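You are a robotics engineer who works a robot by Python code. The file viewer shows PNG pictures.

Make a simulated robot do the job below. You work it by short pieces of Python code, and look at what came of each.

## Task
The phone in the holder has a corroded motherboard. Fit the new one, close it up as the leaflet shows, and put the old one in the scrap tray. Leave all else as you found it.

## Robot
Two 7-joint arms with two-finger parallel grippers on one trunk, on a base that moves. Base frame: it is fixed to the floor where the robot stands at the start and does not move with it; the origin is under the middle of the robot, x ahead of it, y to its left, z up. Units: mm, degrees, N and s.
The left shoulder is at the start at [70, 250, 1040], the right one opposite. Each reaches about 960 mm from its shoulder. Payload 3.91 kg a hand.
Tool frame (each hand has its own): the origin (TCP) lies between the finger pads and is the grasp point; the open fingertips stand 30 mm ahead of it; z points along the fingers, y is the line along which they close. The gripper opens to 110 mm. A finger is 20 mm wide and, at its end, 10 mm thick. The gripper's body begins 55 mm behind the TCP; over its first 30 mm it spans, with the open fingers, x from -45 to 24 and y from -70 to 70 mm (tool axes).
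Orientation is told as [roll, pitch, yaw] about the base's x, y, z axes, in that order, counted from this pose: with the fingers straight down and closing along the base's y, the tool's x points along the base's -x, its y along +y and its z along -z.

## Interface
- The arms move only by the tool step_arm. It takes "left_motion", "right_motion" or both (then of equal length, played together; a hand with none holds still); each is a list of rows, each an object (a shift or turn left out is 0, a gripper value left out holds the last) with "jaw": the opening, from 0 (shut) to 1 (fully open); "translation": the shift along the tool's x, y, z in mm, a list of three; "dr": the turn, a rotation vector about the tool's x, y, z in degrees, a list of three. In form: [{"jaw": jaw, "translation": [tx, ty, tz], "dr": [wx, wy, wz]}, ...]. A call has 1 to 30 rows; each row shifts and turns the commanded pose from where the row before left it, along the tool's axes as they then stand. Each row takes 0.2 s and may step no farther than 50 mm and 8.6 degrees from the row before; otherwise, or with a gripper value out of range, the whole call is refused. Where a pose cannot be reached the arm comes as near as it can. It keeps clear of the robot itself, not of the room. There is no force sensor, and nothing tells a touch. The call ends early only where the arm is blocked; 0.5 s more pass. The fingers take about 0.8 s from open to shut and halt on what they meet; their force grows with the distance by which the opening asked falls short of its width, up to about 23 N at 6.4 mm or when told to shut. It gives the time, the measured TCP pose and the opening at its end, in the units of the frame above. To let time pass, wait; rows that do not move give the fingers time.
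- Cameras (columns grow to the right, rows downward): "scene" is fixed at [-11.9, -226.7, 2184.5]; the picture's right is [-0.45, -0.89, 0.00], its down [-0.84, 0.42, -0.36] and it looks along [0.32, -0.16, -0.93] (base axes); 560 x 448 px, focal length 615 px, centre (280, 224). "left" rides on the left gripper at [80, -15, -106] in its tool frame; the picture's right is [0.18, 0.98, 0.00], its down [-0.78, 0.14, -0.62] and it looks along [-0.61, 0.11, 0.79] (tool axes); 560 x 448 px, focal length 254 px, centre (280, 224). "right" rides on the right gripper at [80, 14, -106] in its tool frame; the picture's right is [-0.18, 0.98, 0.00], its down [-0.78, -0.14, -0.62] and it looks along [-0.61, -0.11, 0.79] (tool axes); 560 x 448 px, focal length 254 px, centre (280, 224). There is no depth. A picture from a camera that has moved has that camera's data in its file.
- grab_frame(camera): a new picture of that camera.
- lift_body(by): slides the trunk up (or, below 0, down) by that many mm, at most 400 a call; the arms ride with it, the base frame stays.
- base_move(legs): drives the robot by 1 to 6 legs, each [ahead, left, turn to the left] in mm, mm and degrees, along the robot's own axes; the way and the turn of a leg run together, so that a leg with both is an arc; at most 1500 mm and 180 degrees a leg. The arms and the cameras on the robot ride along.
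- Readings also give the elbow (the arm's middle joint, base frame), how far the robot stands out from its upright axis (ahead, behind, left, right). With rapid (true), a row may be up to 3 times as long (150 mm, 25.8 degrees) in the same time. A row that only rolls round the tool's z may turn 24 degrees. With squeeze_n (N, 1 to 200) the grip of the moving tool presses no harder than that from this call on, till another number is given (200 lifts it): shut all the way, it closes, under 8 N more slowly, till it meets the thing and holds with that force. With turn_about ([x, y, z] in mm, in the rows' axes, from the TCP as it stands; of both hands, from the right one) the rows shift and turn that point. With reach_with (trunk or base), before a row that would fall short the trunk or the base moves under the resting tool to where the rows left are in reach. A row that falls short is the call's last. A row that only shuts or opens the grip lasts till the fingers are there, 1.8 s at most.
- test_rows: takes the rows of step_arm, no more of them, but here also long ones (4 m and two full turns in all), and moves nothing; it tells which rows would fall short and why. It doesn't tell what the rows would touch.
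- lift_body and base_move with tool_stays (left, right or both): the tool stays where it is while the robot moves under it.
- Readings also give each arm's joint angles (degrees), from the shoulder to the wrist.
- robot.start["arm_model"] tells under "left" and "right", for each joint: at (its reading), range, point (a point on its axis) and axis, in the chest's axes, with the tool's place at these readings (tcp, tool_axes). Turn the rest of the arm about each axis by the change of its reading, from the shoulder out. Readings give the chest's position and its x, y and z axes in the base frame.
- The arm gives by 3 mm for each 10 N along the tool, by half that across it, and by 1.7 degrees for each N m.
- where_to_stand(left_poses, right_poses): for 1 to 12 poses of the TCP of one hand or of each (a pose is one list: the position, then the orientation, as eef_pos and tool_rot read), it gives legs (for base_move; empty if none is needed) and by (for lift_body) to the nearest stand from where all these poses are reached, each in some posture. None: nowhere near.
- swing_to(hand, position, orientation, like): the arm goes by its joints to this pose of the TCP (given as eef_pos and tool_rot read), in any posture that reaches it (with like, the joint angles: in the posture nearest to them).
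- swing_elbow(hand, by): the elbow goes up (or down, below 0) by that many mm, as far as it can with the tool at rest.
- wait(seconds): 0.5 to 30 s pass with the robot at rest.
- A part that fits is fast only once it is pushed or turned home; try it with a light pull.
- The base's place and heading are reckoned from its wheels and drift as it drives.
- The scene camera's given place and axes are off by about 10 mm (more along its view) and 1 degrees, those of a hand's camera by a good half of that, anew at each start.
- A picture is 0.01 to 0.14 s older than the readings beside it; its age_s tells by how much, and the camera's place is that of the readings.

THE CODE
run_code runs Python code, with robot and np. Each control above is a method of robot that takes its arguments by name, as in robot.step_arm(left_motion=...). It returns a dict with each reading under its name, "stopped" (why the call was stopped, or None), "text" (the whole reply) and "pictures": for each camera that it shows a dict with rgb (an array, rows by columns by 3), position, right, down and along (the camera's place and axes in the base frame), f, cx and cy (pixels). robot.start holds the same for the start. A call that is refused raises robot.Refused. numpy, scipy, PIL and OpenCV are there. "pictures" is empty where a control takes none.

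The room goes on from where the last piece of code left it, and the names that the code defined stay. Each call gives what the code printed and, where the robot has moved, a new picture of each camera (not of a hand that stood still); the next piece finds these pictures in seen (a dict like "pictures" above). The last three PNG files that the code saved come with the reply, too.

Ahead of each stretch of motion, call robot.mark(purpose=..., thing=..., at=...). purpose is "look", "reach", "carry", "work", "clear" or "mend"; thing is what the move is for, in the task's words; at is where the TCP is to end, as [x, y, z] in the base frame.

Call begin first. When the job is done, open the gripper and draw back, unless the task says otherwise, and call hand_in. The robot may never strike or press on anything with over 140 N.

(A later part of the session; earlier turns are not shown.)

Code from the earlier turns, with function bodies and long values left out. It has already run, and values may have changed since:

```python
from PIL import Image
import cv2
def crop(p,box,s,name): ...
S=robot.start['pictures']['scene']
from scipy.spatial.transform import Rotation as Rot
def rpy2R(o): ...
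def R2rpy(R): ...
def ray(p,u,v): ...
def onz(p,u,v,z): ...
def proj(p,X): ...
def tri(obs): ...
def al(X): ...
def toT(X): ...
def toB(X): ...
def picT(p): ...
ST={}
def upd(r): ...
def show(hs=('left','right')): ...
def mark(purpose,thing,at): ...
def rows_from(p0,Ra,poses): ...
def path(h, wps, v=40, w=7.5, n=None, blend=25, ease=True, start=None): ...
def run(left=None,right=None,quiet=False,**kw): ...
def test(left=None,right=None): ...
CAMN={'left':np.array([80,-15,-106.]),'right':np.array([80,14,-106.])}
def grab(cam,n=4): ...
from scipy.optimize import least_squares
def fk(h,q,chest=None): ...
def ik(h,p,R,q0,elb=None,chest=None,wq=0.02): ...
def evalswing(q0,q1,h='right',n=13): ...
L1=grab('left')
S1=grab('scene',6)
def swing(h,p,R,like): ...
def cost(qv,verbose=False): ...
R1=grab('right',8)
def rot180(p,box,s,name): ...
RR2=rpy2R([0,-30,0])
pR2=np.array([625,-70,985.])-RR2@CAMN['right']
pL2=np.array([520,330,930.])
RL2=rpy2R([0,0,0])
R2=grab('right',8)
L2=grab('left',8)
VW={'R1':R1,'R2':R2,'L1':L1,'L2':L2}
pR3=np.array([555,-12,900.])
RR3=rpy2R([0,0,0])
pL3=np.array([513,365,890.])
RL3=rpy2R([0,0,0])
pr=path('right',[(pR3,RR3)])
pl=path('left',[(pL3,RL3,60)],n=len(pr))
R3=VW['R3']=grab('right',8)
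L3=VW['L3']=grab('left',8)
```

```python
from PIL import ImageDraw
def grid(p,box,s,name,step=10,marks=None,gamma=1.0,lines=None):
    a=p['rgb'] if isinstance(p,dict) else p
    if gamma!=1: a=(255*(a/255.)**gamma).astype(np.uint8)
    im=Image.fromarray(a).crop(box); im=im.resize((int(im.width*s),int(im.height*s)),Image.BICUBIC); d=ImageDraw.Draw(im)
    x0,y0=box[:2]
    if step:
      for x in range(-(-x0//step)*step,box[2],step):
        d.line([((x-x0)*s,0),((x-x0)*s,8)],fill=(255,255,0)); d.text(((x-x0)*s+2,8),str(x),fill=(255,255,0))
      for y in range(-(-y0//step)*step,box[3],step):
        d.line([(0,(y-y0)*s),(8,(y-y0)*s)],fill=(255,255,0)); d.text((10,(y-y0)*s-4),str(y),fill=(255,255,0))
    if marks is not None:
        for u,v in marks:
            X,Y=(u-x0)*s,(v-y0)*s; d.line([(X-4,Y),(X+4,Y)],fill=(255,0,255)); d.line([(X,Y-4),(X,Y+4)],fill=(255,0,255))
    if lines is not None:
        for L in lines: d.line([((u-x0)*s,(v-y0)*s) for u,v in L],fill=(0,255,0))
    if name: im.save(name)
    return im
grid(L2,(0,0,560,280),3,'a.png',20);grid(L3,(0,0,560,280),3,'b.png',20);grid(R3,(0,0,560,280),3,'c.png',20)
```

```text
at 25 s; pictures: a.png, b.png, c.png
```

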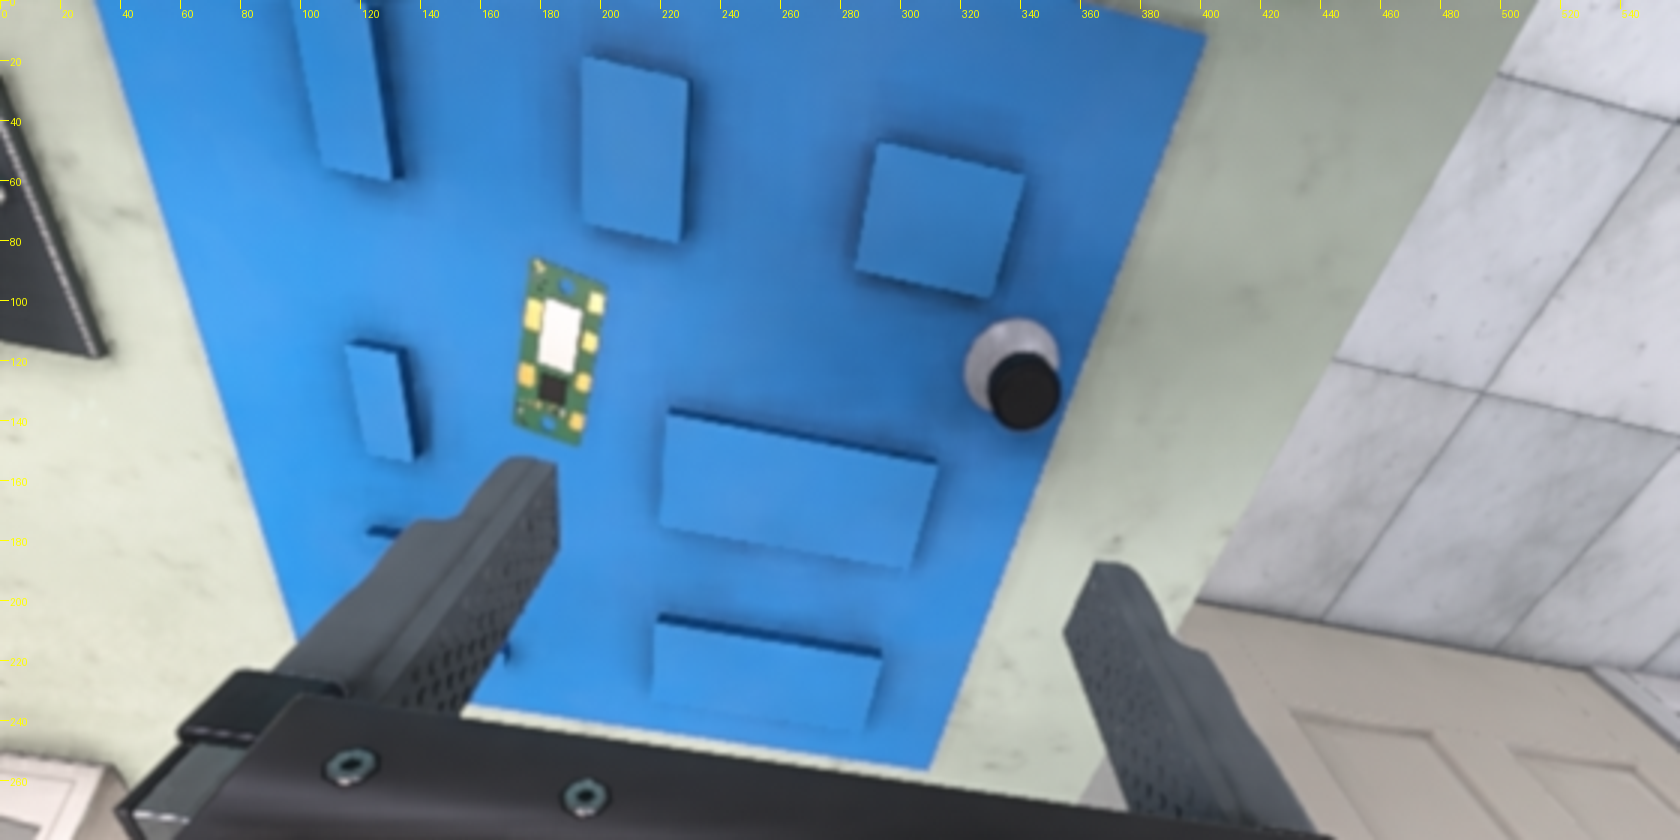

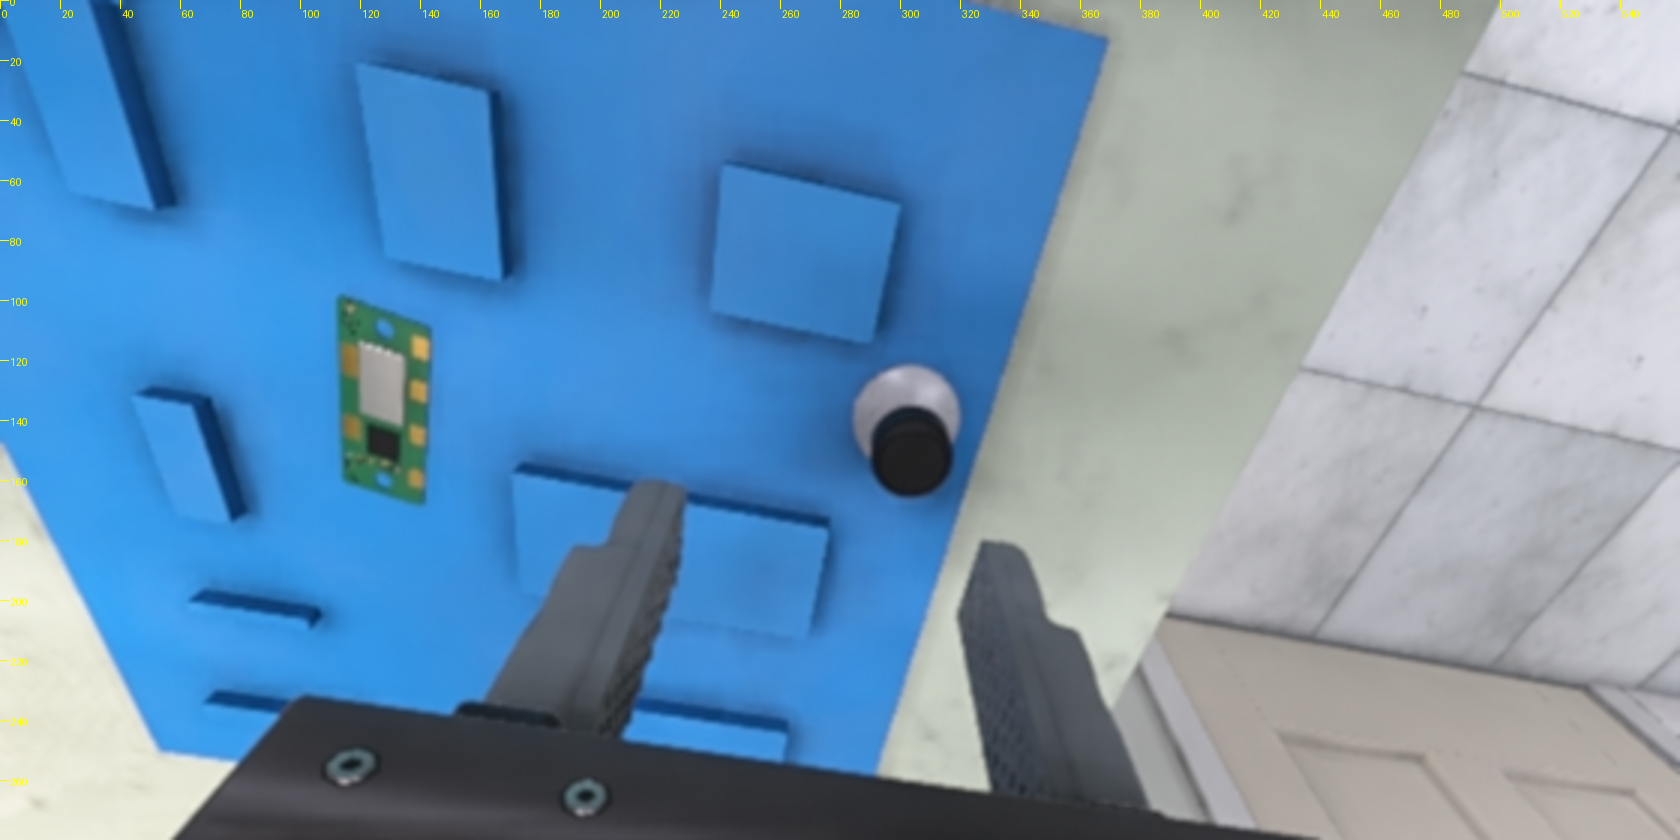

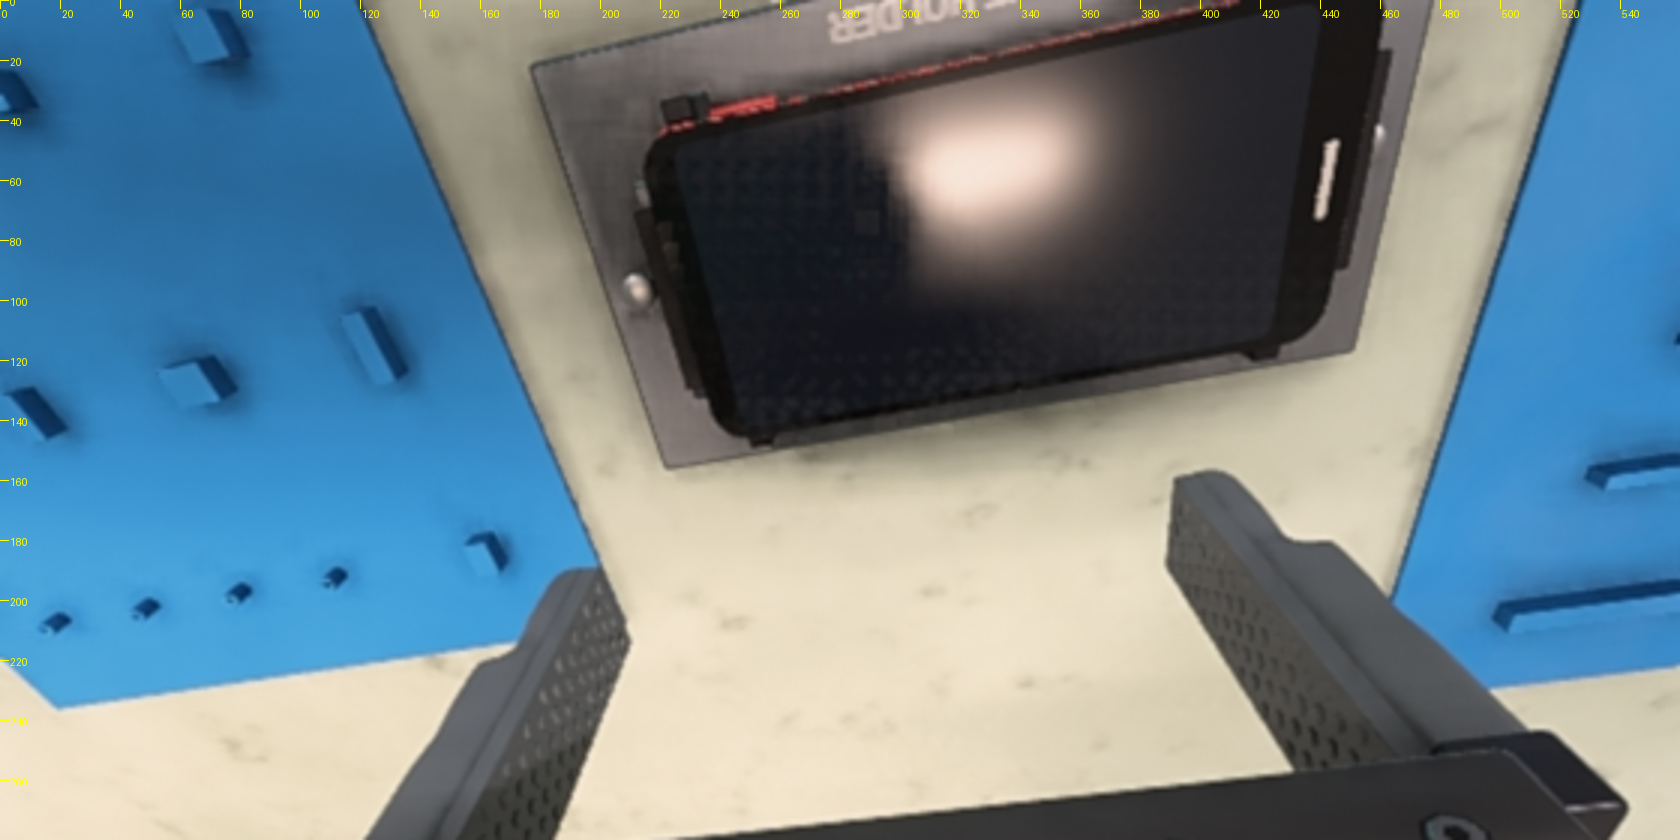

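```python
def mount_nom(v):
    Rc=np.c_[v['right'],v['down'],v['along']]
    return v['tR'].T@(v['position']-v['tp']), v['tR'].T@Rc
MN={}
for h,ks in (('left',['L1','L2','L3']),('right',['R1','R2','R3'])):
    ms=[mount_nom(VW[k]) for k in ks]
    for m in ms: print(h,m[0],Rot.from_matrix(m[1]).as_rotvec(degrees=True))
    MN[h]=(np.mean([m[0] for m in ms],0),Rot.from_matrix([m[1] for m in ms]).mean().as_matrix())
def projc(c,Rc,X,f=254.2):
    Y=(np.asarray(X,float)-c)@Rc; return np.stack([280+f*Y[...,0]/Y[...,2],224+f*Y[...,1]/Y[...,2]],-1)
print(projc(*MN['left'],[[10,-55,30],[-10,-55,30],[10,55,30],[-10,55,30],[10,-30,30],[10,30,30],[-10,30,30]]))
print(projc(*MN['right'],[[10,-55,30],[-10,-55,30],[10,55,30],[-10,55,30]]))
for a,b in [((1205,35),(1109,38)),((878,143),(724,163)),((1024,175),(900,205)),((990,298),(872,343)),((855,268),(710,311)),((567,287),(385,327)),((549,423),(385,479)),((583,58),(358,64)),((680,243),(502,280)),((1025,395),(911,459))]:
    print(tri([(L2,a[0]/3,a[1]/3),(L3,b[0]/3,b[1]/3)]))
```

```text
left [  79.61  -14.55 -105.72] [-31.63 -26.39  76.66]
left [  79.28  -15.81 -105.08] [-31.54 -26.31  76.58]
left [  78.95  -14.65 -106.35] [-31.56 -26.37  76.59]
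right [  79.81   14.33 -105.76] [-27.42 -33.05  96.14]
right [  79.09   13.92 -104.02] [-27.65 -33.05  96.2 ]
right [  79.53   13.44 -105.68] [-27.6  -33.1   96.16]
[[189.04 161.74]
 [190.3  191.73]
 [371.75 191.55]
 [359.8  217.25]
 [233.19 168.94]
 [332.74 185.19]
 [323.44 211.78]]
[[190.   192.35]
 [201.85 218.07]
 [373.36 162.46]
 [371.94 192.49]]
(array([416.42, 406.34, 780.74]), [0.66, 0.66])
(array([452.72, 327.76, 797.09]), [0.43, 0.43])
(array([452.99, 366.99, 798.33]), [0.89, 0.89])
(array([482.44, 366.62, 800.3 ]), [0.67, 0.67])
(array([481.6 , 327.42, 802.37]), [0.81, 0.81])
(array([503.01, 245.98, 791.83]), [0.4, 0.4])
(array([544.67, 239.24, 793.27]), [0.57, 0.57])
(array([448.85, 254.17, 800.46]), [0.49, 0.49])
(array([484.11, 279.37, 801.14]), [0.53, 0.53])
(array([500.44, 378.87, 823.14]), [0.9, 0.9])
at 25 s; pictures: none, as the robot has not moved
```

```python
g=robot.grab_frame(camera='left'); print(g['text']); print(g['pictures']['left']['position'], toB(L3['position']), toB(ST['left']['p']))
def tile(ims,name,cols=None):
    cols=cols or len(ims); w=max(i.width for i in ims);h=max(i.height for i in ims);rows=-(-len(ims)//cols)
    T=Image.new('RGB',(w*cols,h*rows))
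    for k,i in enumerate(ims): T.paste(i,((k%cols)*w,(k//cols)*h))
    T.save(name)
tile([grid(L2,(120,145,200,255),9,None,gamma=.7),grid(L2,(345,175,425,285),9,None,gamma=.7)],'a.png')
tile([grid(R3,(140,180,220,290),9,None,gamma=.7),grid(R3,(380,150,470,260),9,None,gamma=.7)],'b.png')
tile([grid(L3,(165,150,245,260),9,None,gamma=.7),grid(L3,(305,170,385,280),9,None,gamma=.7)],'c.png')
```

```text
taken
[ 381.8 -215.7  996.5] [ 381.8 -215.7  996.5] [ 460.6 -230.8  890.1]
at 25 s; pictures: a.png, b.png, c.png
```

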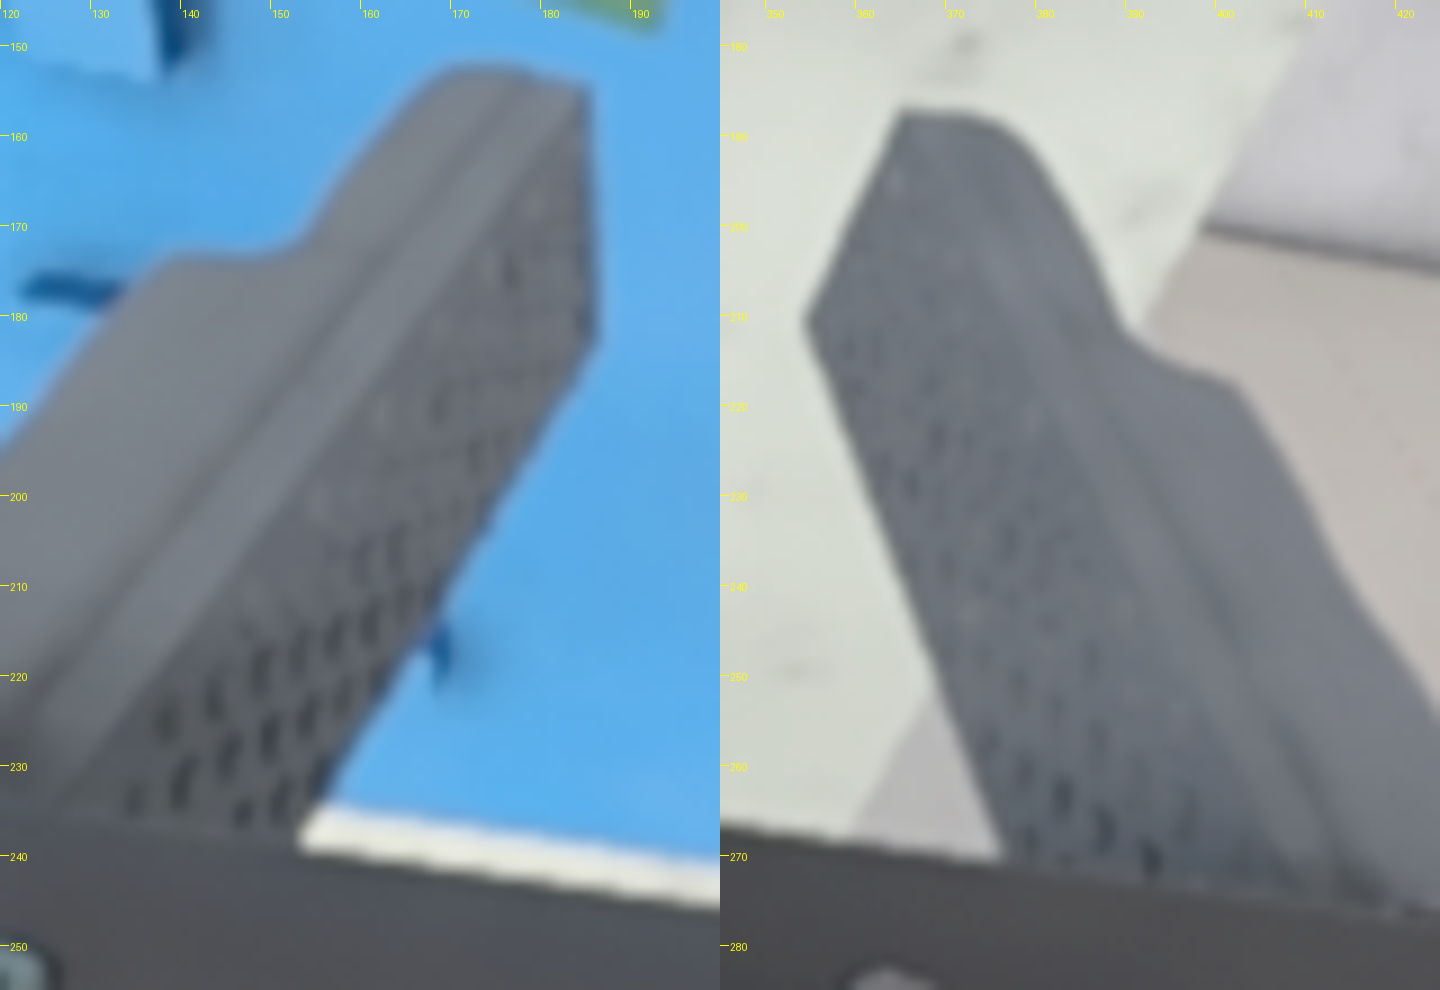

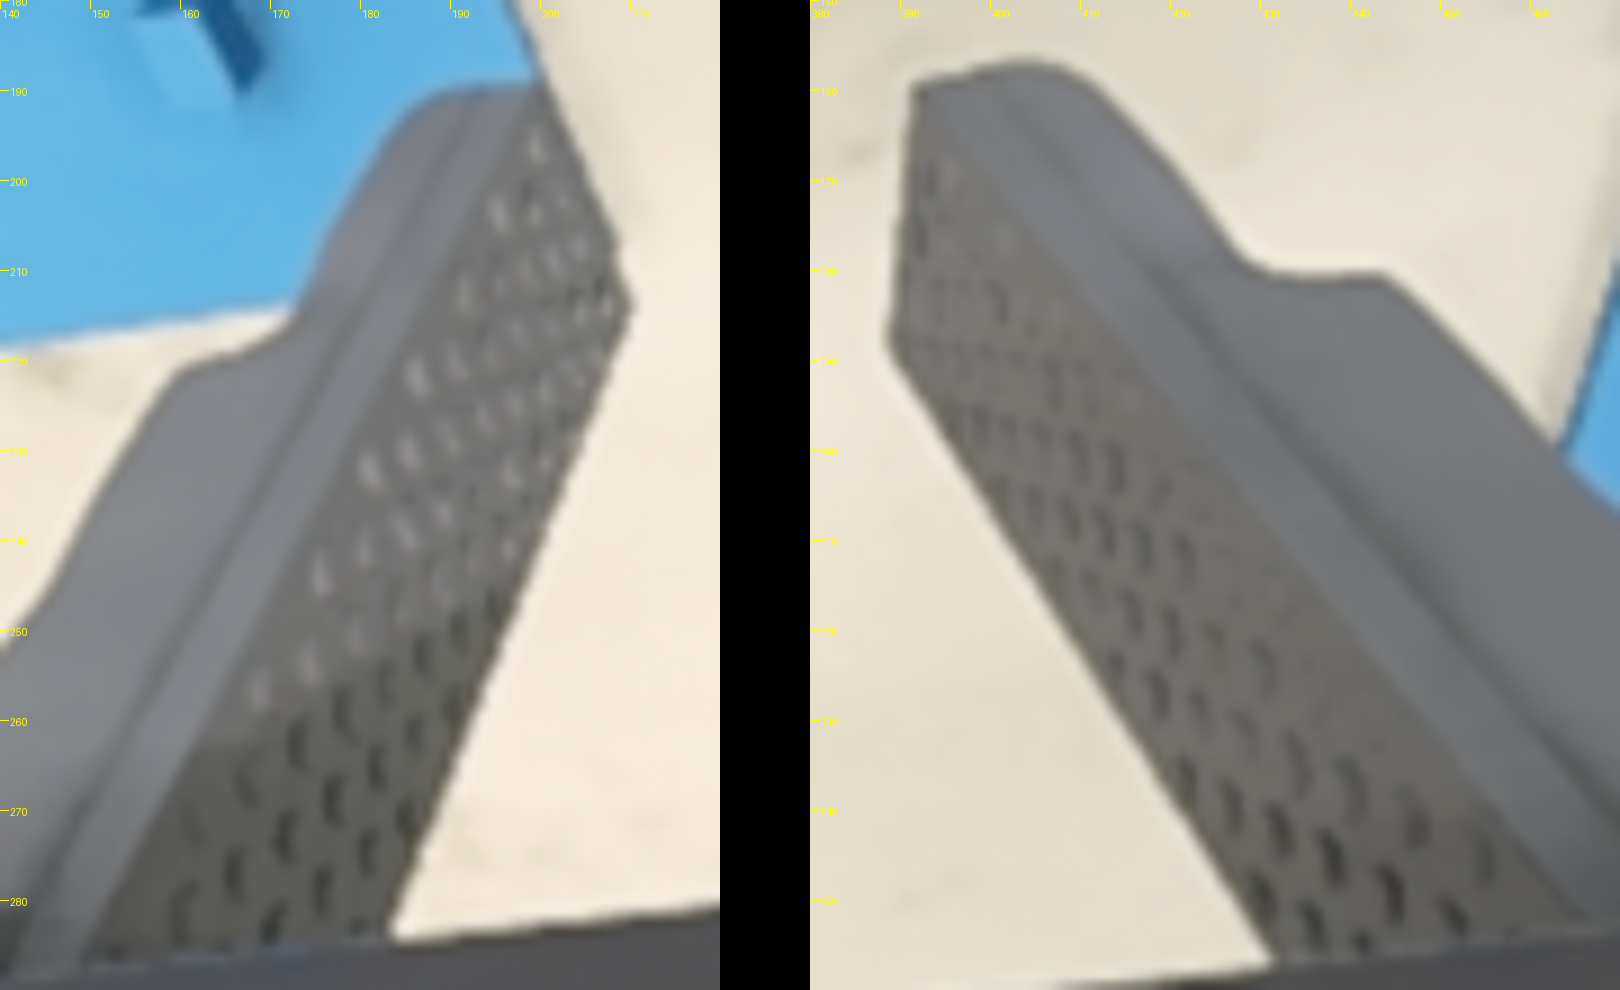

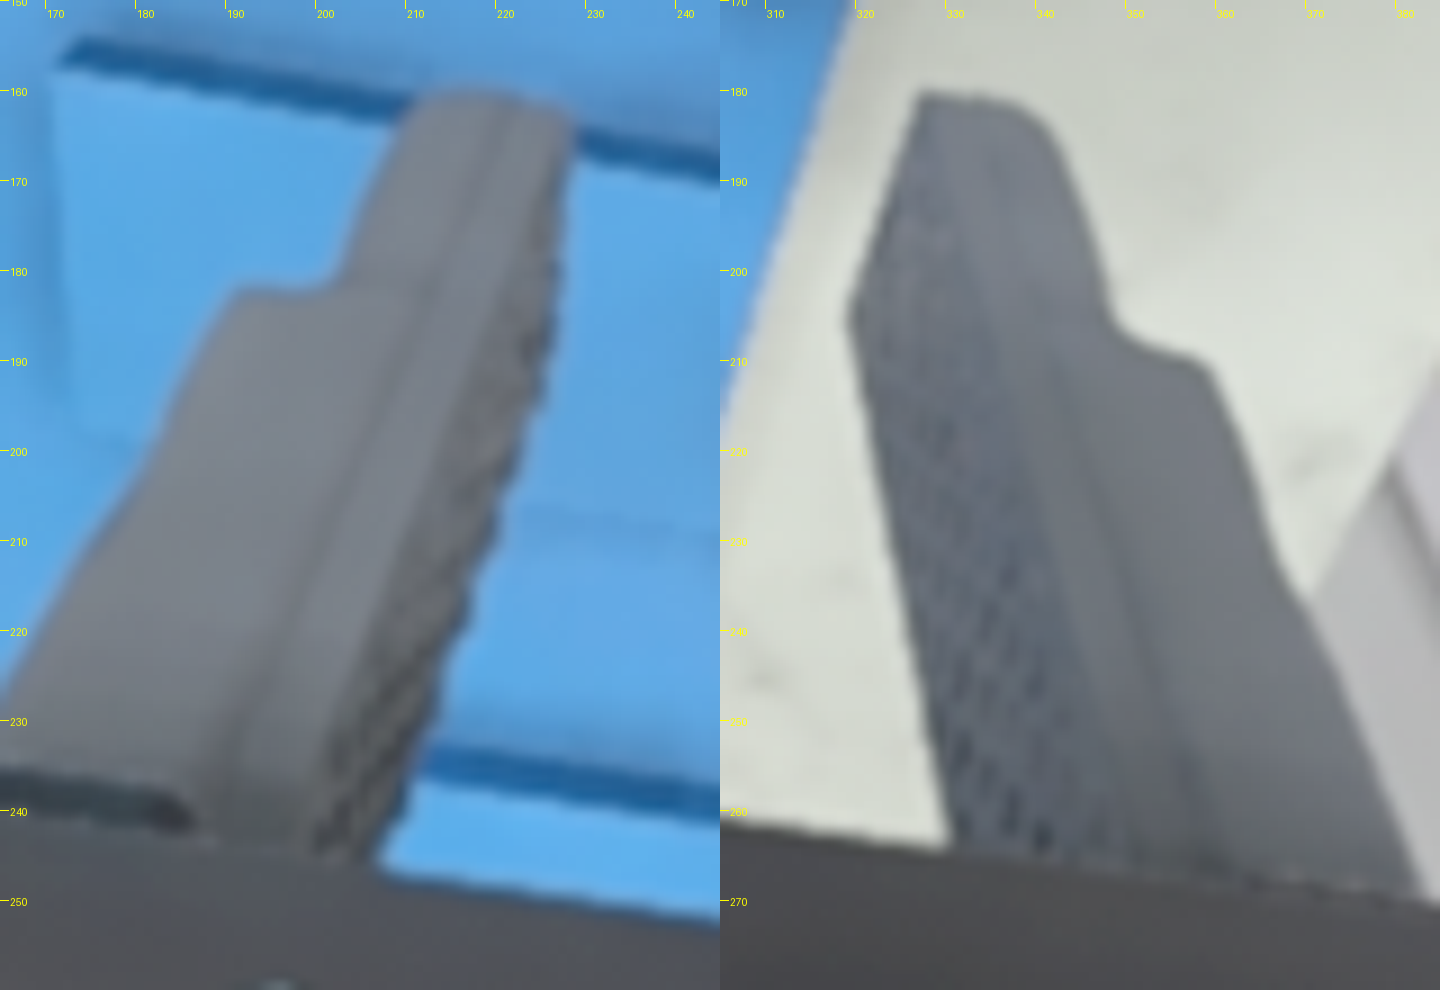

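```python
from scipy.ndimage import map_coordinates, gaussian_filter1d
def samp(img,U):
    U=np.asarray(U,np.float32)
    return cv2.remap(img,(U[...,0]-.5).astype(np.float32),(U[...,1]-.5).astype(np.float32),cv2.INTER_CUBIC,borderMode=cv2.BORDER_REPLICATE)
def edge_pts(img,A,B,rng=2.5,trim=2.,step=2.,ming=3.):
    A=np.array(A,float);B=np.array(B,float);L=np.linalg.norm(B-A)
    if L<2*trim+1: return np.zeros((0,2)),np.zeros(0)
    t=(B-A)/L;n=np.array([-t[1],t[0]]);ss=np.linspace(trim,L-trim,max(int((L-2*trim)/step)+1,2));oo=np.arange(-rng-1.5,rng+1.51,.25)
    pr=np.mean([samp(img,A+(ss[:,None,None]+k)*t+oo[None,:,None]*n) for k in (-.7,0,.7)],0)
    g=np.linalg.norm(gaussian_filter1d(pr,2.,axis=1,order=1),axis=2)*4
    out=[];gs=[]
    for s,gi in zip(ss,g):
        i=6+np.argmax(gi[6:-6])
        if i<=6 or i>=len(oo)-7 or gi[i]<ming: continue
        w=np.clip(gi[i-5:i+6]-.6*gi[i],0,None); o=(w@oo[i-5:i+6])/w.sum()
        u=A+s*t+o*n
        if 1.5<u[0]<558.5 and 1.5<u[1]<446.5: out.append(u);gs.append(gi[i])
    return np.array(out).reshape(-1,2),np.array(gs)
def fit_line(U):
    w=np.ones(len(U))
    for it in range(6):
        c=(U*w[:,None]).sum(0)/w.sum();_,_,V=np.linalg.svd((U-c)*np.sqrt(w)[:,None]);r=(U-c)@V[1];w=1/(1+(r/.25)**2)
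    s=(U-c)@V[0];ok=np.abs(r)<.6
    if ok.sum()<2: return None
    lo,hi=s[ok].min(),s[ok].max();m=(lo+hi)/2;hh=(hi-lo)*.4
    return np.array([c+(m-hh)*V[0],c+(m+hh)*V[0]]),np.sqrt(np.mean(r[ok]**2)),ok.sum()
def lineobs(v,A,B,**k):
    U,g=edge_pts(v['rgbf'],A,B,**k); return fit_line(U) if len(U)>=3 else None
FO=[] # (view, kind, side, image line)
def addf(k,side,near,far,farend,nearend=None):
    v=VW[k]
    for kind,A,B in (('tip',near,far),('far',far,farend),('near',near,nearend)):
        if B is None or A is None: continue
        o=lineobs(v,A,B,trim=3)
        if o: FO.append((k,kind,side,o[0])); print(k,kind,side,round(o[1],2),o[2])
    if near is not None: FO.append((k,'pt',side,np.array(near)))
addf('L2',-1,(185.6,154.6),(186.6,183),(156,234),(127,234));addf('L2',1,(365.1,186.8),(354.4,210.7),(376.3,270))
addf('L3',1,(327.2,180),(319,205),(330.5,264))
addf('R3',-1,(200,189),(210.3,214),(183.5,284),(149,286));addf('R3',1,(391.5,159.2),(388.6,189),(431,256),(466,252))
FO.append(('L3','pt',-1,np.array([228.8,162.3])))
def linedist(Uab,U):
    t=Uab[1]-Uab[0];t=t/np.linalg.norm(t);return (U-Uab[0])@np.array([-t[1],t[0]])
def mnt(h,x): return MN[h][0]+x[:3],Rot.from_rotvec(x[3:6],degrees=True).as_matrix()@MN[h][1]
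def fres(M,hw=10,tz=30,dw=0):
    e=[]
    for k,kind,side,U in FO:
        v=VW[k];c,Rc=M[v['cam']];y=side*(v['w']+dw)/2
        if kind=='pt': e+=list((projc(c,Rc,[hw,y,tz])-U)/.4);continue
        X={'tip':[[hw,y,tz],[-hw,y,tz]],'far':[[-hw,y,tz],[-hw,y,0]],'near':[[hw,y,tz],[hw,y,0]]}[kind]
        e+=list(linedist(projc(c,Rc,X),U)/(.4 if kind=='near' else .2))
    return np.array(e)
def f(x): return np.r_[fres({'left':mnt('left',x[:6]),'right':mnt('right',x[6:12])},10+x[12],30,x[13]),x[:12]/np.tile([6,6,6,.6,.6,.6],2),x[12]/.5,x[13]/.5]
s=least_squares(f,np.zeros(14));print(s.x,np.sqrt(np.diag(np.linalg.inv(s.jac.T@s.jac))));print(s.fun)
```

```text
L2 tip -1 0.06 12
L2 far -1 0.11 27
L2 near -1 0.13 45
L2 tip 1 0.07 11
L2 far 1 0.06 29
L3 tip 1 0.06 11
L3 far 1 0.07 28
R3 tip -1 0.08 9
R3 far -1 0.07 35
R3 near -1 0.11 44
R3 tip 1 0.1 12
R3 far 1 0.05 37
R3 near 1 0.13 55
[ 0.13  3.23 -5.9   0.42 -0.38 -0.72 -2.56 -6.58  1.09  0.88  0.22 -0.27 -0.43  1.43] [0.46 0.42 0.51 0.1  0.18 0.13 0.34 0.44 0.43 0.1  0.15 0.14 0.06 0.29]
[ 0.05 -0.06  0.09 -0.01  0.47  0.47  0.25 -0.49  0.64  0.53 -0.07  1.43  0.36  0.15 -0.2  -1.09 -1.36 -0.78  0.06 -0.03 -0.84 -0.98  0.94 -0.16
  0.59  0.12  1.2  -2.28  0.32 -0.01 -0.14  0.58 -0.57 -0.55 -0.48 -0.36 -0.12 -0.28  0.02  0.54 -0.98  0.7  -0.63 -1.2  -0.43 -1.1   0.18  1.47
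  0.37 -0.45 -0.86  2.85]
at 25 s; pictures: none, as the robot has not moved
```

```python
MT={'left':mnt('left',s.x[:6]),'right':mnt('right',s.x[6:12])}
def setcam(v):
    if v['cam']=='scene': return v
    if 'H' not in v:
        Rc=np.c_[v['right'],v['down'],v['along']];Rh=Rc@MN[v['cam']][1].T;Rh=Rot.from_matrix(Rh).as_matrix()
        v['Hc']=(v['position']-Rh@MN[v['cam']][0],Rh)
        v['H0']=((v['Hc'][0]+v['tp'])/2,Rot.from_matrix([Rh,v['tR']]).mean().as_matrix()); v['H']=v['H0']
    p,R=v['H'];c,Rc=MT[v['cam']];v['position']=p+R@c;A=R@Rc;v['right'],v['down'],v['along']=A.T
    return v
for v in VW.values(): setcam(v)
for a,b in [((1205,35),(1109,38)),((878,143),(724,163)),((1024,175),(900,205)),((990,298),(872,343)),((855,268),(710,311)),((567,287),(385,327)),((549,423),(385,479)),((583,58),(358,64)),((680,243),(502,280)),((1025,395),(911,459))]:
    print(tri([(L2,a[0]/3,a[1]/3),(L3,b[0]/3,b[1]/3)]))
print(tri([(L2,35,119),(R3,451.5,117)]),tri([(L3,64.5,200.5),(R3,535.5,163)]))
def ortho(v,xr,yr,z,s=4,key='rgbf'):
    # top-down picture: up = ahead (+x), left = +y
    xs=xr[1]-(np.arange(int(round((xr[1]-xr[0])*s)))+.5)/s; ys=yr[1]-(np.arange(int(round((yr[1]-yr[0])*s)))+.5)/s
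    X=np.stack(np.broadcast_arrays(xs[:,None],ys[None,:],z),-1); U=proj(v,X)
    o=samp(v[key],U); o[(U[...,0]<0)|(U[...,0]>560)|(U[...,1]<0)|(U[...,1]>448)]=0
    return o
def oimg(v,xr,yr,z,s=4,name=None,step=10,gamma=1.,marks=None,lines=None):
    o=np.clip(ortho(v,xr,yr,z,s) if isinstance(v,dict) else v,0,255); o=(255*(o/255)**gamma).astype(np.uint8)
    im=Image.fromarray(o);d=ImageDraw.Draw(im)
    for x in range(int(np.ceil(xr[0]/step)*step),int(xr[1])+1,step):
        Y=(xr[1]-x)*s;d.line([(0,Y),(8,Y)],fill=(255,255,0));d.text((10,Y-5),str(x),fill=(255,255,0))
    for y in range(int(np.ceil(yr[0]/step)*step),int(yr[1])+1,step):
        X=(yr[1]-y)*s;d.line([(X,0),(X,8)],fill=(255,255,0));d.text((X+2,8),str(y),fill=(255,255,0))
    for m in (marks if marks is not None else []):
        X,Y=(yr[1]-m[1])*s,(xr[1]-m[0])*s;d.line([(X-5,Y),(X+5,Y)],fill=(255,0,255));d.line([(X,Y-5),(X,Y+5)],fill=(255,0,255))
    for L in (lines if lines is not None else []): d.line([((yr[1]-m[1])*s,(xr[1]-m[0])*s) for m in L],fill=(0,255,0))
    if name: im.save(name)
    return im
tile([oimg(L2,(400,700),(100,420),792,2.6,step=20),oimg(L3,(400,700),(100,420),792,2.6,step=20)],'a.png')
oimg(R3,(440,700),(-380,220),792,2.8,'b.png',step=20)
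```

```text
(array([417.14, 406.93, 788.74]), [0.59, 0.59])
(array([454.  , 329.78, 803.89]), [0.35, 0.35])
(array([453.74, 368.81, 805.28]), [0.8, 0.8])
(array([483.11, 368.9 , 806.98]), [0.55, 0.55])
(array([482.81, 329.83, 809.03]), [0.71, 0.71])
(array([505.45, 248.49, 798.58]), [0.32, 0.32])
(array([547.34, 242.17, 800.1 ]), [0.47, 0.47])
(array([451.07, 256.19, 807.09]), [0.45, 0.45])
(array([486.  , 281.82, 807.82]), [0.45, 0.45])
(array([500.85, 381.55, 829.47]), [0.75, 0.75])
(array([551.71, 110.02, 802.64]), [0.33, 0.33]) (array([598.1 , 181.5 , 808.03]), [1.03, 1.03])
at 25 s; pictures: a.png, b.png
```

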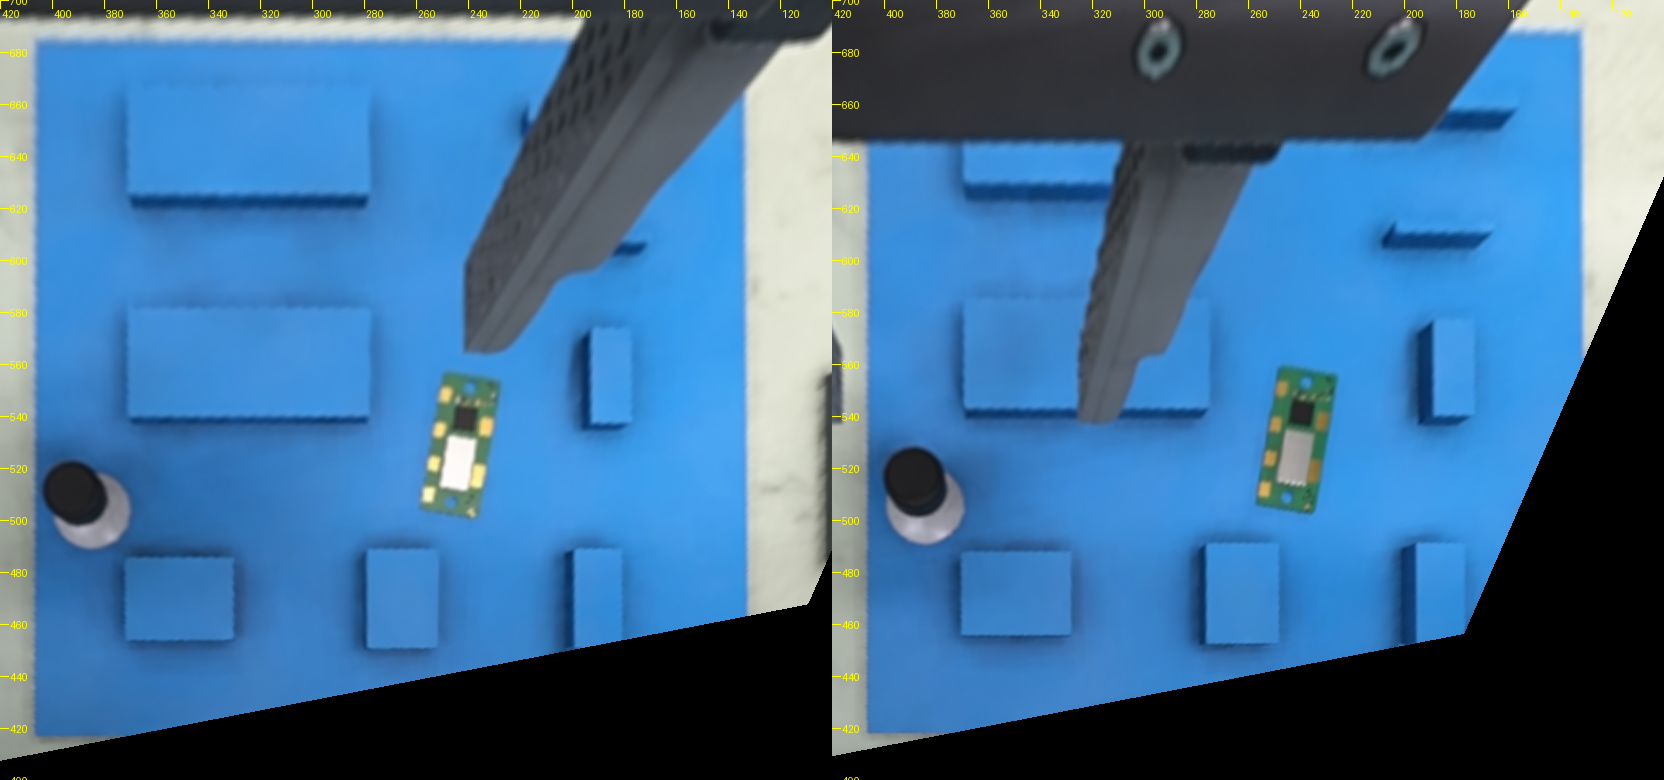

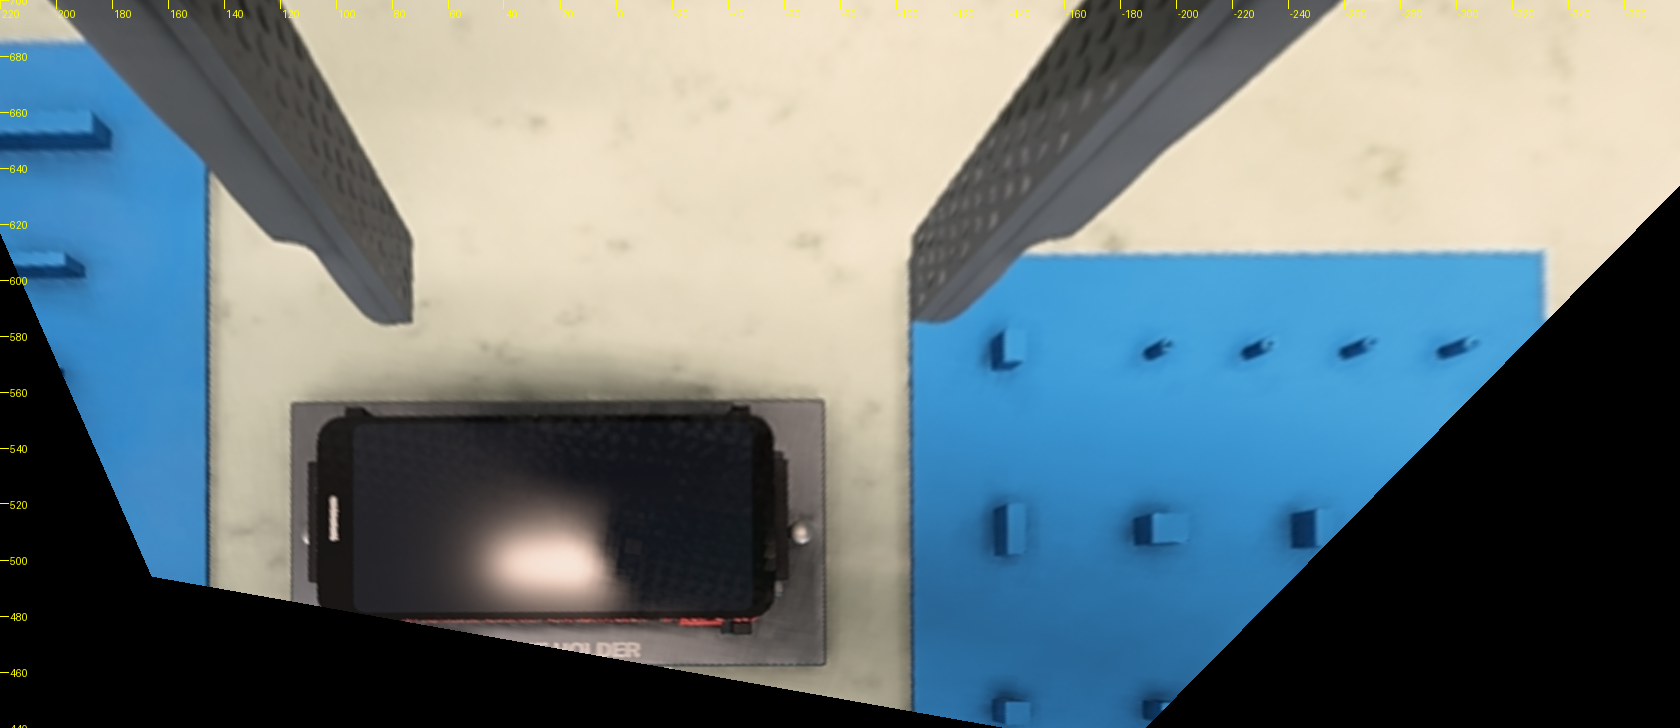

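```python
oimg(L2,(400,700),(120,420),807,4,'a.png',step=10)
oimg(R3,(420,690),(-330,220),807,3,'b.png',step=10)
S1['cam']='scene'
oimg(S1,(380,700),(-420,420),807,2,'c.png',step=20)
```

```text
at 25 s; pictures: a.png, b.png, c.png
```

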